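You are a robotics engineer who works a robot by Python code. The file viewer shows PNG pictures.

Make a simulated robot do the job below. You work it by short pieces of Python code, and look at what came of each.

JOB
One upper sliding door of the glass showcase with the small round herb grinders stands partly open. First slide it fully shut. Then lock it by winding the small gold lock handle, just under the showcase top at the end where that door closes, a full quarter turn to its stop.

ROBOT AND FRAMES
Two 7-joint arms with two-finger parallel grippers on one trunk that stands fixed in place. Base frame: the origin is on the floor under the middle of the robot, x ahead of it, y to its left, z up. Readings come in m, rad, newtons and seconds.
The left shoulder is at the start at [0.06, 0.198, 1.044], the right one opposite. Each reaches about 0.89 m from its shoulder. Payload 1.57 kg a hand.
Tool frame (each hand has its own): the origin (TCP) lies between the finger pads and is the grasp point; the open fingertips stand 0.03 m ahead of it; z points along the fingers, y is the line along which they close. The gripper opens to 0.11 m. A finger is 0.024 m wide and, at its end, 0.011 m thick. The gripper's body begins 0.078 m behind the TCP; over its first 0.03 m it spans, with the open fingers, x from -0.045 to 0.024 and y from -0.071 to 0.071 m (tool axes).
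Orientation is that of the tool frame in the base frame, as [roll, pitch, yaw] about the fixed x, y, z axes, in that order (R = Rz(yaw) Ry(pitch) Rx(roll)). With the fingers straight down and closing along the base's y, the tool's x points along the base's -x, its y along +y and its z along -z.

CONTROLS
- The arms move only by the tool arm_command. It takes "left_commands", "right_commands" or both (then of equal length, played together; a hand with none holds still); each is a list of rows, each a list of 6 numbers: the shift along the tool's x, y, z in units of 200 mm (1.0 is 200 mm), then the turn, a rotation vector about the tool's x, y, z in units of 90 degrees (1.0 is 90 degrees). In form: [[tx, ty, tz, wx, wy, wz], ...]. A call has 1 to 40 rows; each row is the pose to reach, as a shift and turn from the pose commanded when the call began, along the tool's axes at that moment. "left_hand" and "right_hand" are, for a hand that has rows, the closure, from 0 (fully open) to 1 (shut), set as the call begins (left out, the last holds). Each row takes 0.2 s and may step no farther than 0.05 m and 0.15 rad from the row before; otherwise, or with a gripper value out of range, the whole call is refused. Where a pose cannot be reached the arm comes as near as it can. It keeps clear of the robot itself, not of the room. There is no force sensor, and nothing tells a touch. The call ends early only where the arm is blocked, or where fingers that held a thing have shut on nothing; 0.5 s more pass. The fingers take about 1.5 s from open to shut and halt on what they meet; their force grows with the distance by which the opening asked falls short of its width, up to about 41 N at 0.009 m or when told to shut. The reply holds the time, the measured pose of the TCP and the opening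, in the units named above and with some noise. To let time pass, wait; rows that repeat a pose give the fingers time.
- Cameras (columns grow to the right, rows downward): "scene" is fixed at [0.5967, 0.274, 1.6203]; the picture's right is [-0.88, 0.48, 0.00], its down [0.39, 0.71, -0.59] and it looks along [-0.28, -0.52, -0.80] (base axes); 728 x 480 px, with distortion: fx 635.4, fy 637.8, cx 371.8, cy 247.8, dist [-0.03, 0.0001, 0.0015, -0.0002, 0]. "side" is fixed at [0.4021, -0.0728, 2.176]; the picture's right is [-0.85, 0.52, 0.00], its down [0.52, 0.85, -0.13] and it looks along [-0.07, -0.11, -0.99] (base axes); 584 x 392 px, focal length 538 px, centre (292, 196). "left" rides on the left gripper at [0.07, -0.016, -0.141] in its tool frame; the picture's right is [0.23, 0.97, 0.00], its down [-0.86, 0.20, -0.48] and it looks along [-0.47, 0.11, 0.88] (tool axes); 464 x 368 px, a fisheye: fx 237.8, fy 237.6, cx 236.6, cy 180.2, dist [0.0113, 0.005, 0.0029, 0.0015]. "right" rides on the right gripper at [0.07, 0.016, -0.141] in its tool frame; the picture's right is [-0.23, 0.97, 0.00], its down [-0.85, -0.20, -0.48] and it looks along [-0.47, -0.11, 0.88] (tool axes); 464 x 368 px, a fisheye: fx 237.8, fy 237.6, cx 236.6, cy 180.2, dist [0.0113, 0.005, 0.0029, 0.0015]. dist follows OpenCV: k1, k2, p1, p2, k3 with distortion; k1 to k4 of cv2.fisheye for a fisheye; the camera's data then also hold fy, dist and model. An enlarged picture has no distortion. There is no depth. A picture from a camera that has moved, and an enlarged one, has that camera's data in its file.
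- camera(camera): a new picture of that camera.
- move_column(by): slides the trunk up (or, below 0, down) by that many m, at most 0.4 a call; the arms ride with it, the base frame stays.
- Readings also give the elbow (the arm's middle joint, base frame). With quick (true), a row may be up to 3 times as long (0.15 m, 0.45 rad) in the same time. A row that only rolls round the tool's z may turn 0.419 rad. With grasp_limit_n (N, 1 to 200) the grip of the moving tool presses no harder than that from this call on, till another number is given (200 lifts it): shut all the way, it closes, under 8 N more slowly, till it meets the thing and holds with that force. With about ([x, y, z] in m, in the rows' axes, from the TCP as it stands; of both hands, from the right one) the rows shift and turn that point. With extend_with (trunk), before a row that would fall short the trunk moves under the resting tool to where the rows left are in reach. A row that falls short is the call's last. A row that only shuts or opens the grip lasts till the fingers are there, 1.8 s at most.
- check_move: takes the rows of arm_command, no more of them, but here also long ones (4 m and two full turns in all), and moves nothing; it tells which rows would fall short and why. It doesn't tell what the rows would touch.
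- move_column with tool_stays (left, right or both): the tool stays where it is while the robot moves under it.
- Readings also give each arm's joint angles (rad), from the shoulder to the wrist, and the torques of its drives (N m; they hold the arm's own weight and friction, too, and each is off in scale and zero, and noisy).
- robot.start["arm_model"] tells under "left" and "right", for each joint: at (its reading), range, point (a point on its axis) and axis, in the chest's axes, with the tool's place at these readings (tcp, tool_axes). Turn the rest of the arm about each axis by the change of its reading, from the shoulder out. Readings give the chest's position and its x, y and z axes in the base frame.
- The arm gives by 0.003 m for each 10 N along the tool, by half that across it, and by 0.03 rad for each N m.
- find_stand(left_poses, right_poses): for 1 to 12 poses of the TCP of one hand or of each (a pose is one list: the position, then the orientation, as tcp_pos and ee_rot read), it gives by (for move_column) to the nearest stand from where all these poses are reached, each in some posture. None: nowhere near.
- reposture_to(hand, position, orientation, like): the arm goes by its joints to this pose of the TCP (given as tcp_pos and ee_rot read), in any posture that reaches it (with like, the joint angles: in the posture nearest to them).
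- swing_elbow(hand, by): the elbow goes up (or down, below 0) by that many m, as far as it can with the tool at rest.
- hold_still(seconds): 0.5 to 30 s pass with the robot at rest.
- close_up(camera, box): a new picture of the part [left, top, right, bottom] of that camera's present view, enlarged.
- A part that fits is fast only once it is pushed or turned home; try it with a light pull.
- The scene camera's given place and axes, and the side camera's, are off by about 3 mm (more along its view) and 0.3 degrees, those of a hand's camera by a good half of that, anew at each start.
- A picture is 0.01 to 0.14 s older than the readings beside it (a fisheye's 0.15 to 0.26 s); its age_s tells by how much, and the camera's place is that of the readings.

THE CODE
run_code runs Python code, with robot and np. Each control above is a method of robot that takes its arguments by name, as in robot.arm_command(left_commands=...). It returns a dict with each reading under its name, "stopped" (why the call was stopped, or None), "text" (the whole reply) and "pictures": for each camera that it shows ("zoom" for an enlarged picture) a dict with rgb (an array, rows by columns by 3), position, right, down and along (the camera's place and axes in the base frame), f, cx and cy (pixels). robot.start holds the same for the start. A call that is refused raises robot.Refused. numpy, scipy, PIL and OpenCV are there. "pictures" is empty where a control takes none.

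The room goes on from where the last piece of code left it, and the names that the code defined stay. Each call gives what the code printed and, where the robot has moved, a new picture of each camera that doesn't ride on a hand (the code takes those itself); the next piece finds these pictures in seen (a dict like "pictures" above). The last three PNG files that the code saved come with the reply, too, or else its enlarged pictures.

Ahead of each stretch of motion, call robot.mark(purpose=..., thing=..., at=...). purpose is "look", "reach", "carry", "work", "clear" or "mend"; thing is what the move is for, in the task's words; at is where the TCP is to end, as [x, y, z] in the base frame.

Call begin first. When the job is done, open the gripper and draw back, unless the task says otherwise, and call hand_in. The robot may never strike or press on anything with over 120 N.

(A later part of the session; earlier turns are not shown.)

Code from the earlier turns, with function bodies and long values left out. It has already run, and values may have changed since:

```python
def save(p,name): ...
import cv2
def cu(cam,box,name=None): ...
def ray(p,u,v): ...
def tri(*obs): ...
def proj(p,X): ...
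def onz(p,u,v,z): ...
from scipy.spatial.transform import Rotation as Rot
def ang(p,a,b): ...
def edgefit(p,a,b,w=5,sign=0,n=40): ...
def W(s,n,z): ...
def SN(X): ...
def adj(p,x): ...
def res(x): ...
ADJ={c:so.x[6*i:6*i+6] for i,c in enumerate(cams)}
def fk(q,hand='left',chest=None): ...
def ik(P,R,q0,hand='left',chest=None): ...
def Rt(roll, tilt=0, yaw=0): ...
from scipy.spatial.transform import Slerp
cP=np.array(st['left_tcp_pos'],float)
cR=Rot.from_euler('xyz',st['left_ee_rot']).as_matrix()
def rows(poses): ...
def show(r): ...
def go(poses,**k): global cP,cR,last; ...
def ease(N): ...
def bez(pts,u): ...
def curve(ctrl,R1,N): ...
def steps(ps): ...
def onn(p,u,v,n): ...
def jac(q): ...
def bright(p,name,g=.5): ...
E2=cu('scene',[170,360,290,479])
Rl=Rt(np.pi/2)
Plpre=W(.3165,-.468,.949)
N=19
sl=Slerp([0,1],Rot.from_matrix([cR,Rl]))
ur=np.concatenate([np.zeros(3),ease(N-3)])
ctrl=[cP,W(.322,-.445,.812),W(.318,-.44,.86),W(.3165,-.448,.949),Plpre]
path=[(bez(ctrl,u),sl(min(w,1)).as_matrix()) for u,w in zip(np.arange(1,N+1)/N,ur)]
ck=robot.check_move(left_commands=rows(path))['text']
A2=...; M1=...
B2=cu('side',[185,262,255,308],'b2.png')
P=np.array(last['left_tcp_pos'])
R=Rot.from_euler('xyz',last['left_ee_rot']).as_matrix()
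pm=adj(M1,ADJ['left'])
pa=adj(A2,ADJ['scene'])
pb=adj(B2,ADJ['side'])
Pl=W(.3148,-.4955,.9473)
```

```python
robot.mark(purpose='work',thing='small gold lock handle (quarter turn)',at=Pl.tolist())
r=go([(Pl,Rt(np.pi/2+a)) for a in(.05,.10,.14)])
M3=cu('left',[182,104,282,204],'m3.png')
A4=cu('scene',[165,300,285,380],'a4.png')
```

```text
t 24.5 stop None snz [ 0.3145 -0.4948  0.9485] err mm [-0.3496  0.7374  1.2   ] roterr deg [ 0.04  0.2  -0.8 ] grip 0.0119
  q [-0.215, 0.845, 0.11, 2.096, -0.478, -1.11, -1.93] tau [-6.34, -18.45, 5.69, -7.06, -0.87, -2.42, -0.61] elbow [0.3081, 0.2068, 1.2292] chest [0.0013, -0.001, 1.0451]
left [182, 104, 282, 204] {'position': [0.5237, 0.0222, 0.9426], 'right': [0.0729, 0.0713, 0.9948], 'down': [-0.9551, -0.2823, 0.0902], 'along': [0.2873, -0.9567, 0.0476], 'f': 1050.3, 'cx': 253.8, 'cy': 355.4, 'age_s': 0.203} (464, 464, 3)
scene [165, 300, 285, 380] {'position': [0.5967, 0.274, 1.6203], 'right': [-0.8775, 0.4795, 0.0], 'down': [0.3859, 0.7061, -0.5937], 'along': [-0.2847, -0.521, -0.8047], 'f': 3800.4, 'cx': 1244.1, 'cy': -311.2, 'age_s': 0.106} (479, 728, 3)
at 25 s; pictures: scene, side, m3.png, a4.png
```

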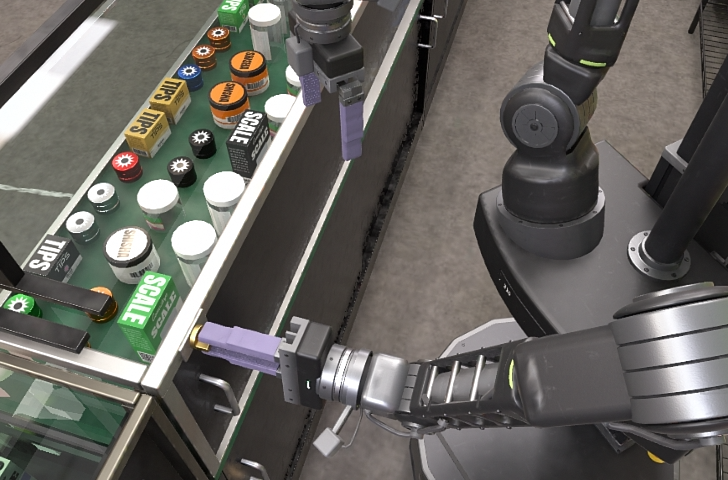

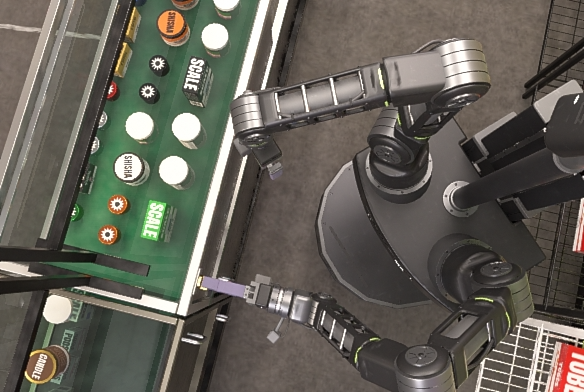

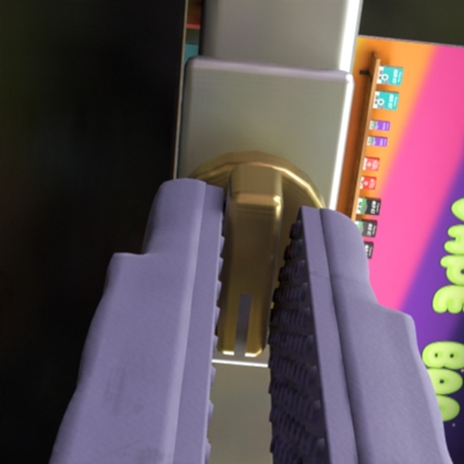

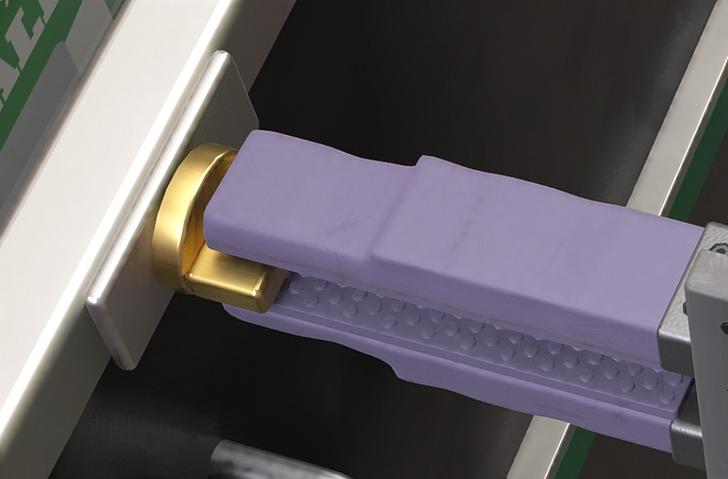

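```python
r=go([(Pl,Rt(np.pi/2+a)) for a in(.05,-.04,-.12,-.18)])
M4=cu('left',[182,104,282,204],'m4.png')
A5=cu('scene',[165,300,285,380],'a5.png')
```

```text
t 25.6 stop None snz [ 0.3149 -0.4948  0.9487] err mm [0.0746 0.7374 1.4   ] roterr deg [0.09 0.2  0.23] grip 0.0088
  q [-0.141, 0.852, 0.187, 2.098, -0.487, -1.084, -1.684] tau [-7.2, -17.57, 8.15, -5.38, -1.32, -2.26, -0.06] elbow [0.3134, 0.218, 1.2257] chest [0.0014, -0.0012, 1.0444]
left [182, 104, 282, 204] {'position': [0.5183, 0.0194, 0.9229], 'right': [0.2784, 0.2782, 0.9193], 'down': [-0.9074, -0.2376, 0.3467], 'along': [0.3148, -0.9307, 0.1862], 'f': 1050.3, 'cx': 253.8, 'cy': 355.4, 'age_s': 0.22} (464, 464, 3)
scene [165, 300, 285, 380] {'position': [0.5967, 0.274, 1.6203], 'right': [-0.8775, 0.4795, 0.0], 'down': [0.3859, 0.7061, -0.5937], 'along': [-0.2847, -0.521, -0.8047], 'f': 3800.4, 'cx': 1244.1, 'cy': -311.2, 'age_s': 0.09} (479, 728, 3)
at 26 s; pictures: scene, side, m4.png, a5.png
```

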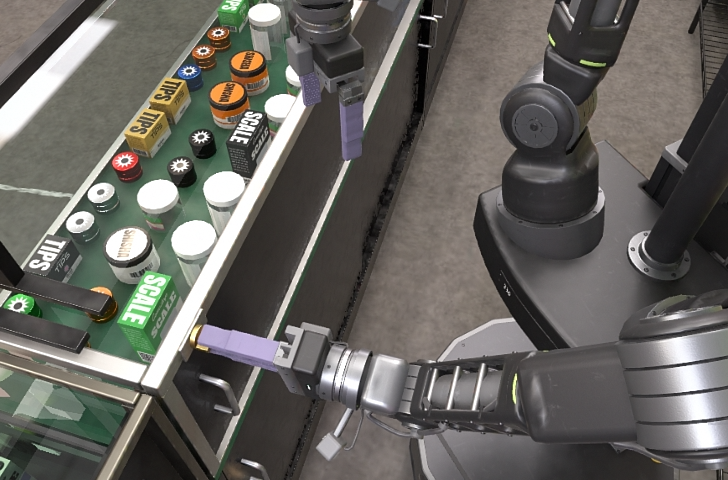

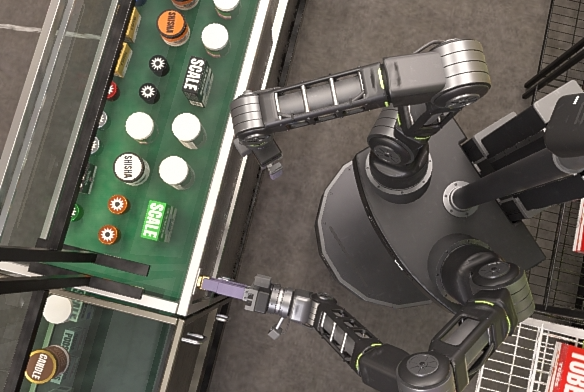

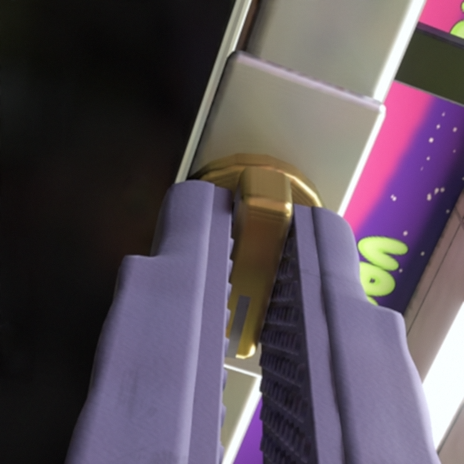

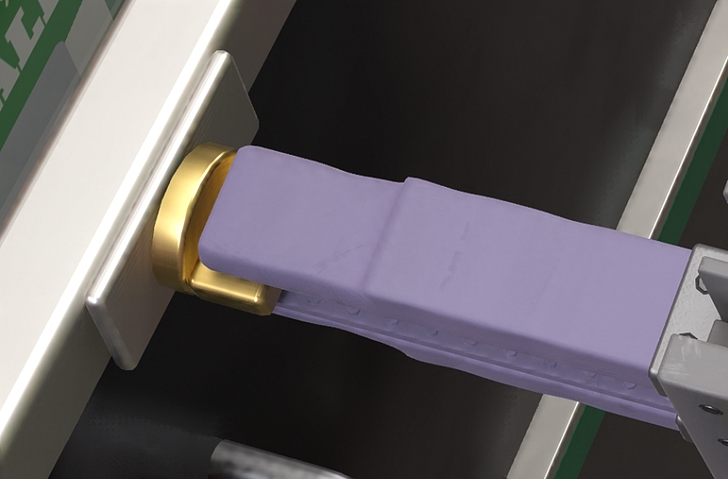

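```python
angs=list(np.linspace(-.18,-1.46,11)[1:])+[-1.54,-1.59,-1.625]
r=go([(Pl,Rt(np.pi/2+a)) for a in angs])
M5=cu('left',[182,104,282,204],'m5.png')
A6=cu('scene',[165,300,285,380],'a6.png')
B6=cu('side',[185,262,255,308],'b6.png')
```

```text
t 28.5 stop None snz [ 0.3157 -0.4955  0.9505] err mm [0.9232 0.0303 3.2   ] roterr deg [-0.03  0.1   1.  ] grip 0.01
  q [0.243, 0.97, 0.59, 2.096, -0.522, -0.929, -0.559] tau [-7.91, -14.19, 10.84, -2.45, -1.57, -1.12, 0.47] elbow [0.328, 0.2935, 1.1685] chest [0.002, -0.0002, 1.0441]
left [182, 104, 282, 204] {'position': [0.4585, -0.041, 0.8832], 'right': [0.679, 0.6845, -0.2656], 'down': [-0.1742, 0.5017, 0.8473], 'along': [0.7132, -0.5291, 0.4598], 'f': 1050.3, 'cx': 253.8, 'cy': 355.4, 'age_s': 0.205} (464, 464, 3)
scene [165, 300, 285, 380] {'position': [0.5967, 0.274, 1.6203], 'right': [-0.8775, 0.4795, 0.0], 'down': [0.3859, 0.7061, -0.5937], 'along': [-0.2847, -0.521, -0.8047], 'f': 3800.4, 'cx': 1244.1, 'cy': -311.2, 'age_s': 0.107} (479, 728, 3)
side [185, 262, 255, 308] {'position': [0.4021, -0.0728, 2.176], 'right': [-0.8544, 0.5196, 0.0], 'down': [0.5151, 0.8471, -0.1308], 'along': [-0.068, -0.1117, -0.9914], 'f': 4492.7, 'cx': 892.7, 'cy': -546.5, 'age_s': 0.08} (392, 584, 3)
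at 29 s; pictures: scene, side, m5.png, a6.png, b6.png
```

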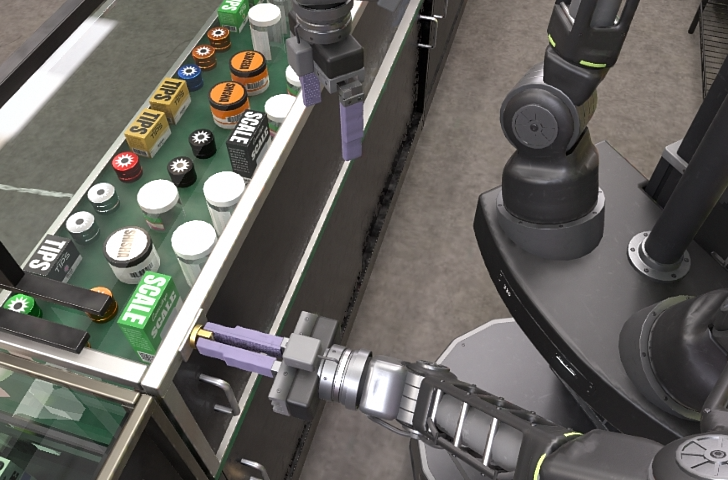

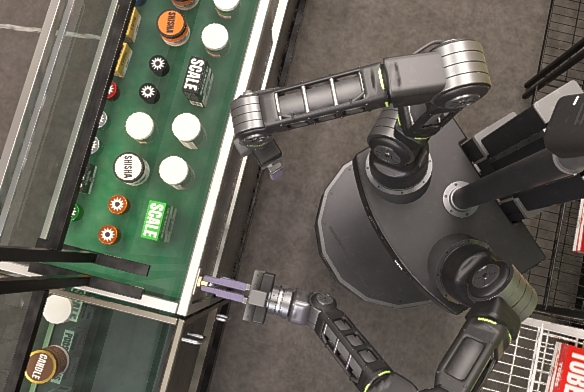

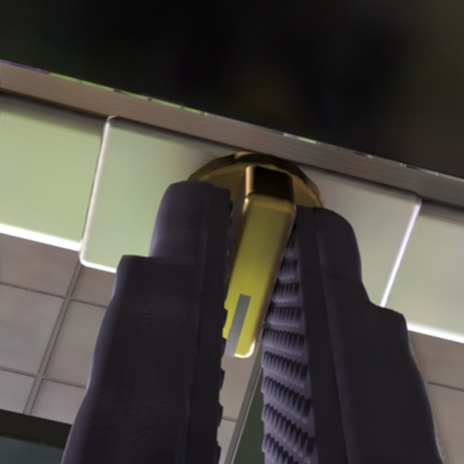

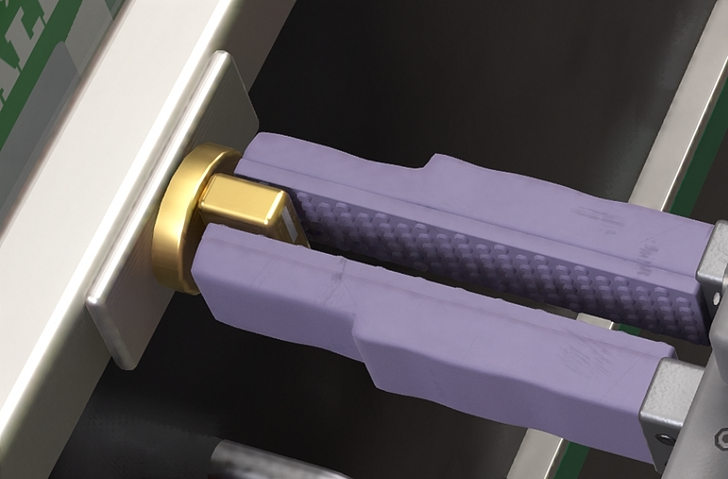

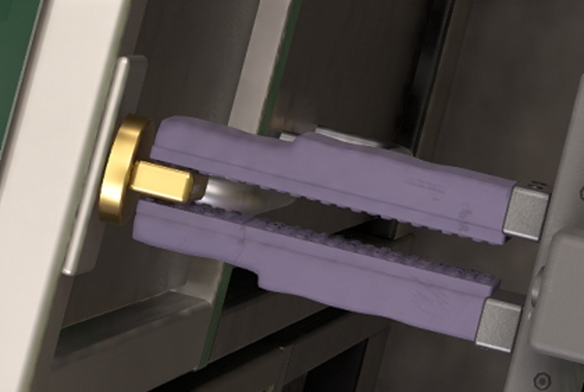

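```python
def lineang(p,a,b,n,w=3,fit=True):
    if fit: a,b,rs=edgefit(p,a,b,w=w)
    P=onn(p,*a,n);Q=onn(p,*b,n);return round(float(np.degrees(np.arctan2(Q[2]-P[2],-(Q[0]-P[0])))),2)
print('before: mark',lineang(M1,(235,287),(224,341),-.512,fit=False),'plate',lineang(M1,(345,108),(278,365),-.538,fit=False))
print('now: mark',lineang(M5,(245,296),(229,355),-.512,fit=False),lineang(M5,(249,299),(235,350),-.512),'rail',lineang(M5,(5,92),(460,208),-.54))
```

```text
before: mark 1.72 plate 0.4
now: mark 91.39 90.7 rail -179.67
at 29 s; pictures: none, as the robot has not moved
```

```python
Pe=W(.315,-.40,.965)
robot.mark(purpose='clear',thing='small gold lock handle',at=Pe.tolist())
path=[(cP,cR)]*3+curve([W(.315,-.45,.9473),Pe],Rt(0,.1),7)
r=go(path,left_hand=0.0,grasp_limit_n=200)
l=robot.camera(camera='left')['pictures']['left']
u,v=proj(l,W(.315,-.52,.949))[0]
M7=cu('left',[int(u-35),int(v-35),int(u+35),int(v+35)],'m7.png')
A7=cu('scene',[130,300,290,479],'a7.png')
G4=cu('side',[190,285,225,312],'g4.png')
E4=cu('scene',[170,360,290,479])
g=lambda p:cv2.cvtColor(np.asarray(p['rgb']).astype(np.uint8),cv2.COLOR_RGB2GRAY)
m=cv2.matchTemplate(g(E4),g(E2)[45:100,230:305],cv2.TM_CCOEFF_NORMED);print('handle shift px',np.array(cv2.minMaxLoc(m)[3])-[230,45],m.max())
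```

```text
t 32.4 stop None snz [ 0.3145 -0.4006  0.9672] err mm [-0.4789 -0.6467  2.2   ] roterr deg [-0.41 -0.13 -0.07] grip 0.1094
  q [0.377, 0.66, 0.614, 2.436, -0.489, -0.927, -0.529] tau [-4.63, -12.17, 5.9, -3.95, -0.8, -1.12, -0.07] elbow [0.2643, 0.3296, 1.236] chest [-0.0001, 0.0003, 1.0441]
left [203, 84, 273, 154] {'position': [0.3885, 0.0304, 0.9119], 'right': [0.6693, 0.7073, -0.2277], 'down': [-0.1385, 0.4198, 0.897], 'along': [0.7299, -0.5688, 0.379], 'f': 1447.3, 'cx': 222.5, 'cy': 623.6, 'age_s': 0.206} (464, 464, 3)
scene [130, 300, 290, 479] {'position': [0.5967, 0.274, 1.6203], 'right': [-0.8775, 0.4795, 0.0], 'down': [0.3859, 0.7061, -0.5937], 'along': [-0.2847, -0.521, -0.8047], 'f': 1693.2, 'cx': 797.4, 'cy': -138.7, 'age_s': 0.075} (479, 728, 3)
side [190, 285, 225, 312] {'position': [0.4021, -0.0728, 2.176], 'right': [-0.8544, 0.5196, 0.0], 'down': [0.5151, 0.8471, -0.1308], 'along': [-0.068, -0.1117, -0.9914], 'f': 7818.3, 'cx': 1518.8, 'cy': -1292.1, 'age_s': 0.115} (392, 584, 3)
scene [170, 360, 290, 479] {'position': [0.5967, 0.274, 1.6203], 'right': [-0.8775, 0.4795, 0.0], 'down': [0.3859, 0.7061, -0.5937], 'along': [-0.2847, -0.521, -0.8047], 'f': 2543.4, 'cx': 933.8, 'cy': -447.8, 'age_s': 0.075} (479, 728, 3)
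handle shift px [0 0] 0.9987362
at 32 s; pictures: scene, side, m7.png, a7.png, g4.png
```

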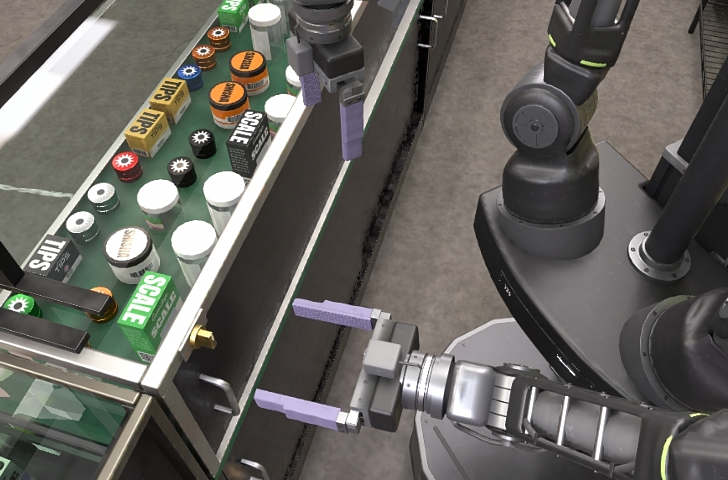

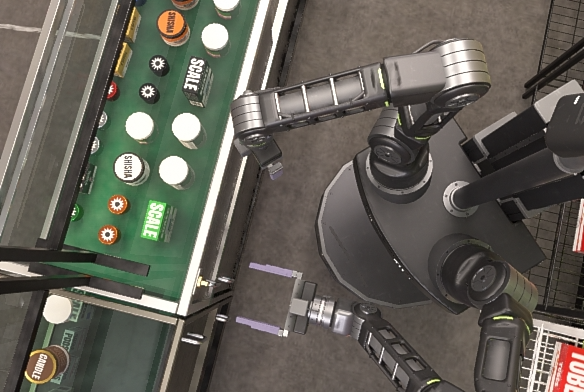

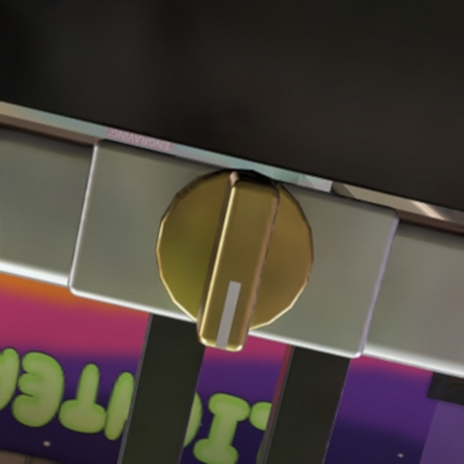

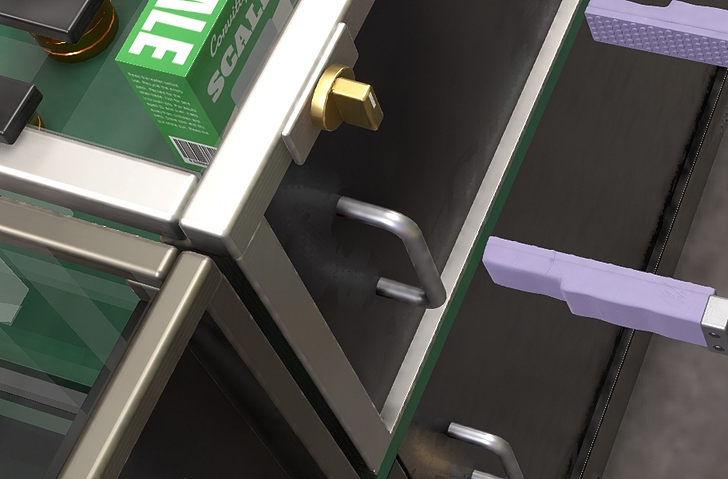

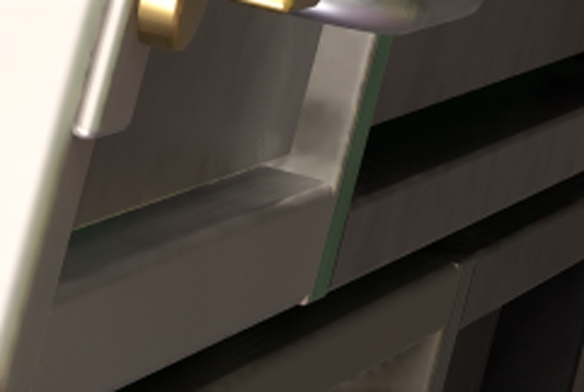

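```python
print(lineang(M7,(240,286),(227,342),-.512),lineang(M7,(229,284),(217,340),-.512),'plate',lineang(M7,(73,291),(357,356),-.538,fit=False))
```

```text
90.05 90.15 plate 179.98
at 32 s; pictures: none, as the robot has not moved
```

Request:
hand_in()

```text
Handed in.
```

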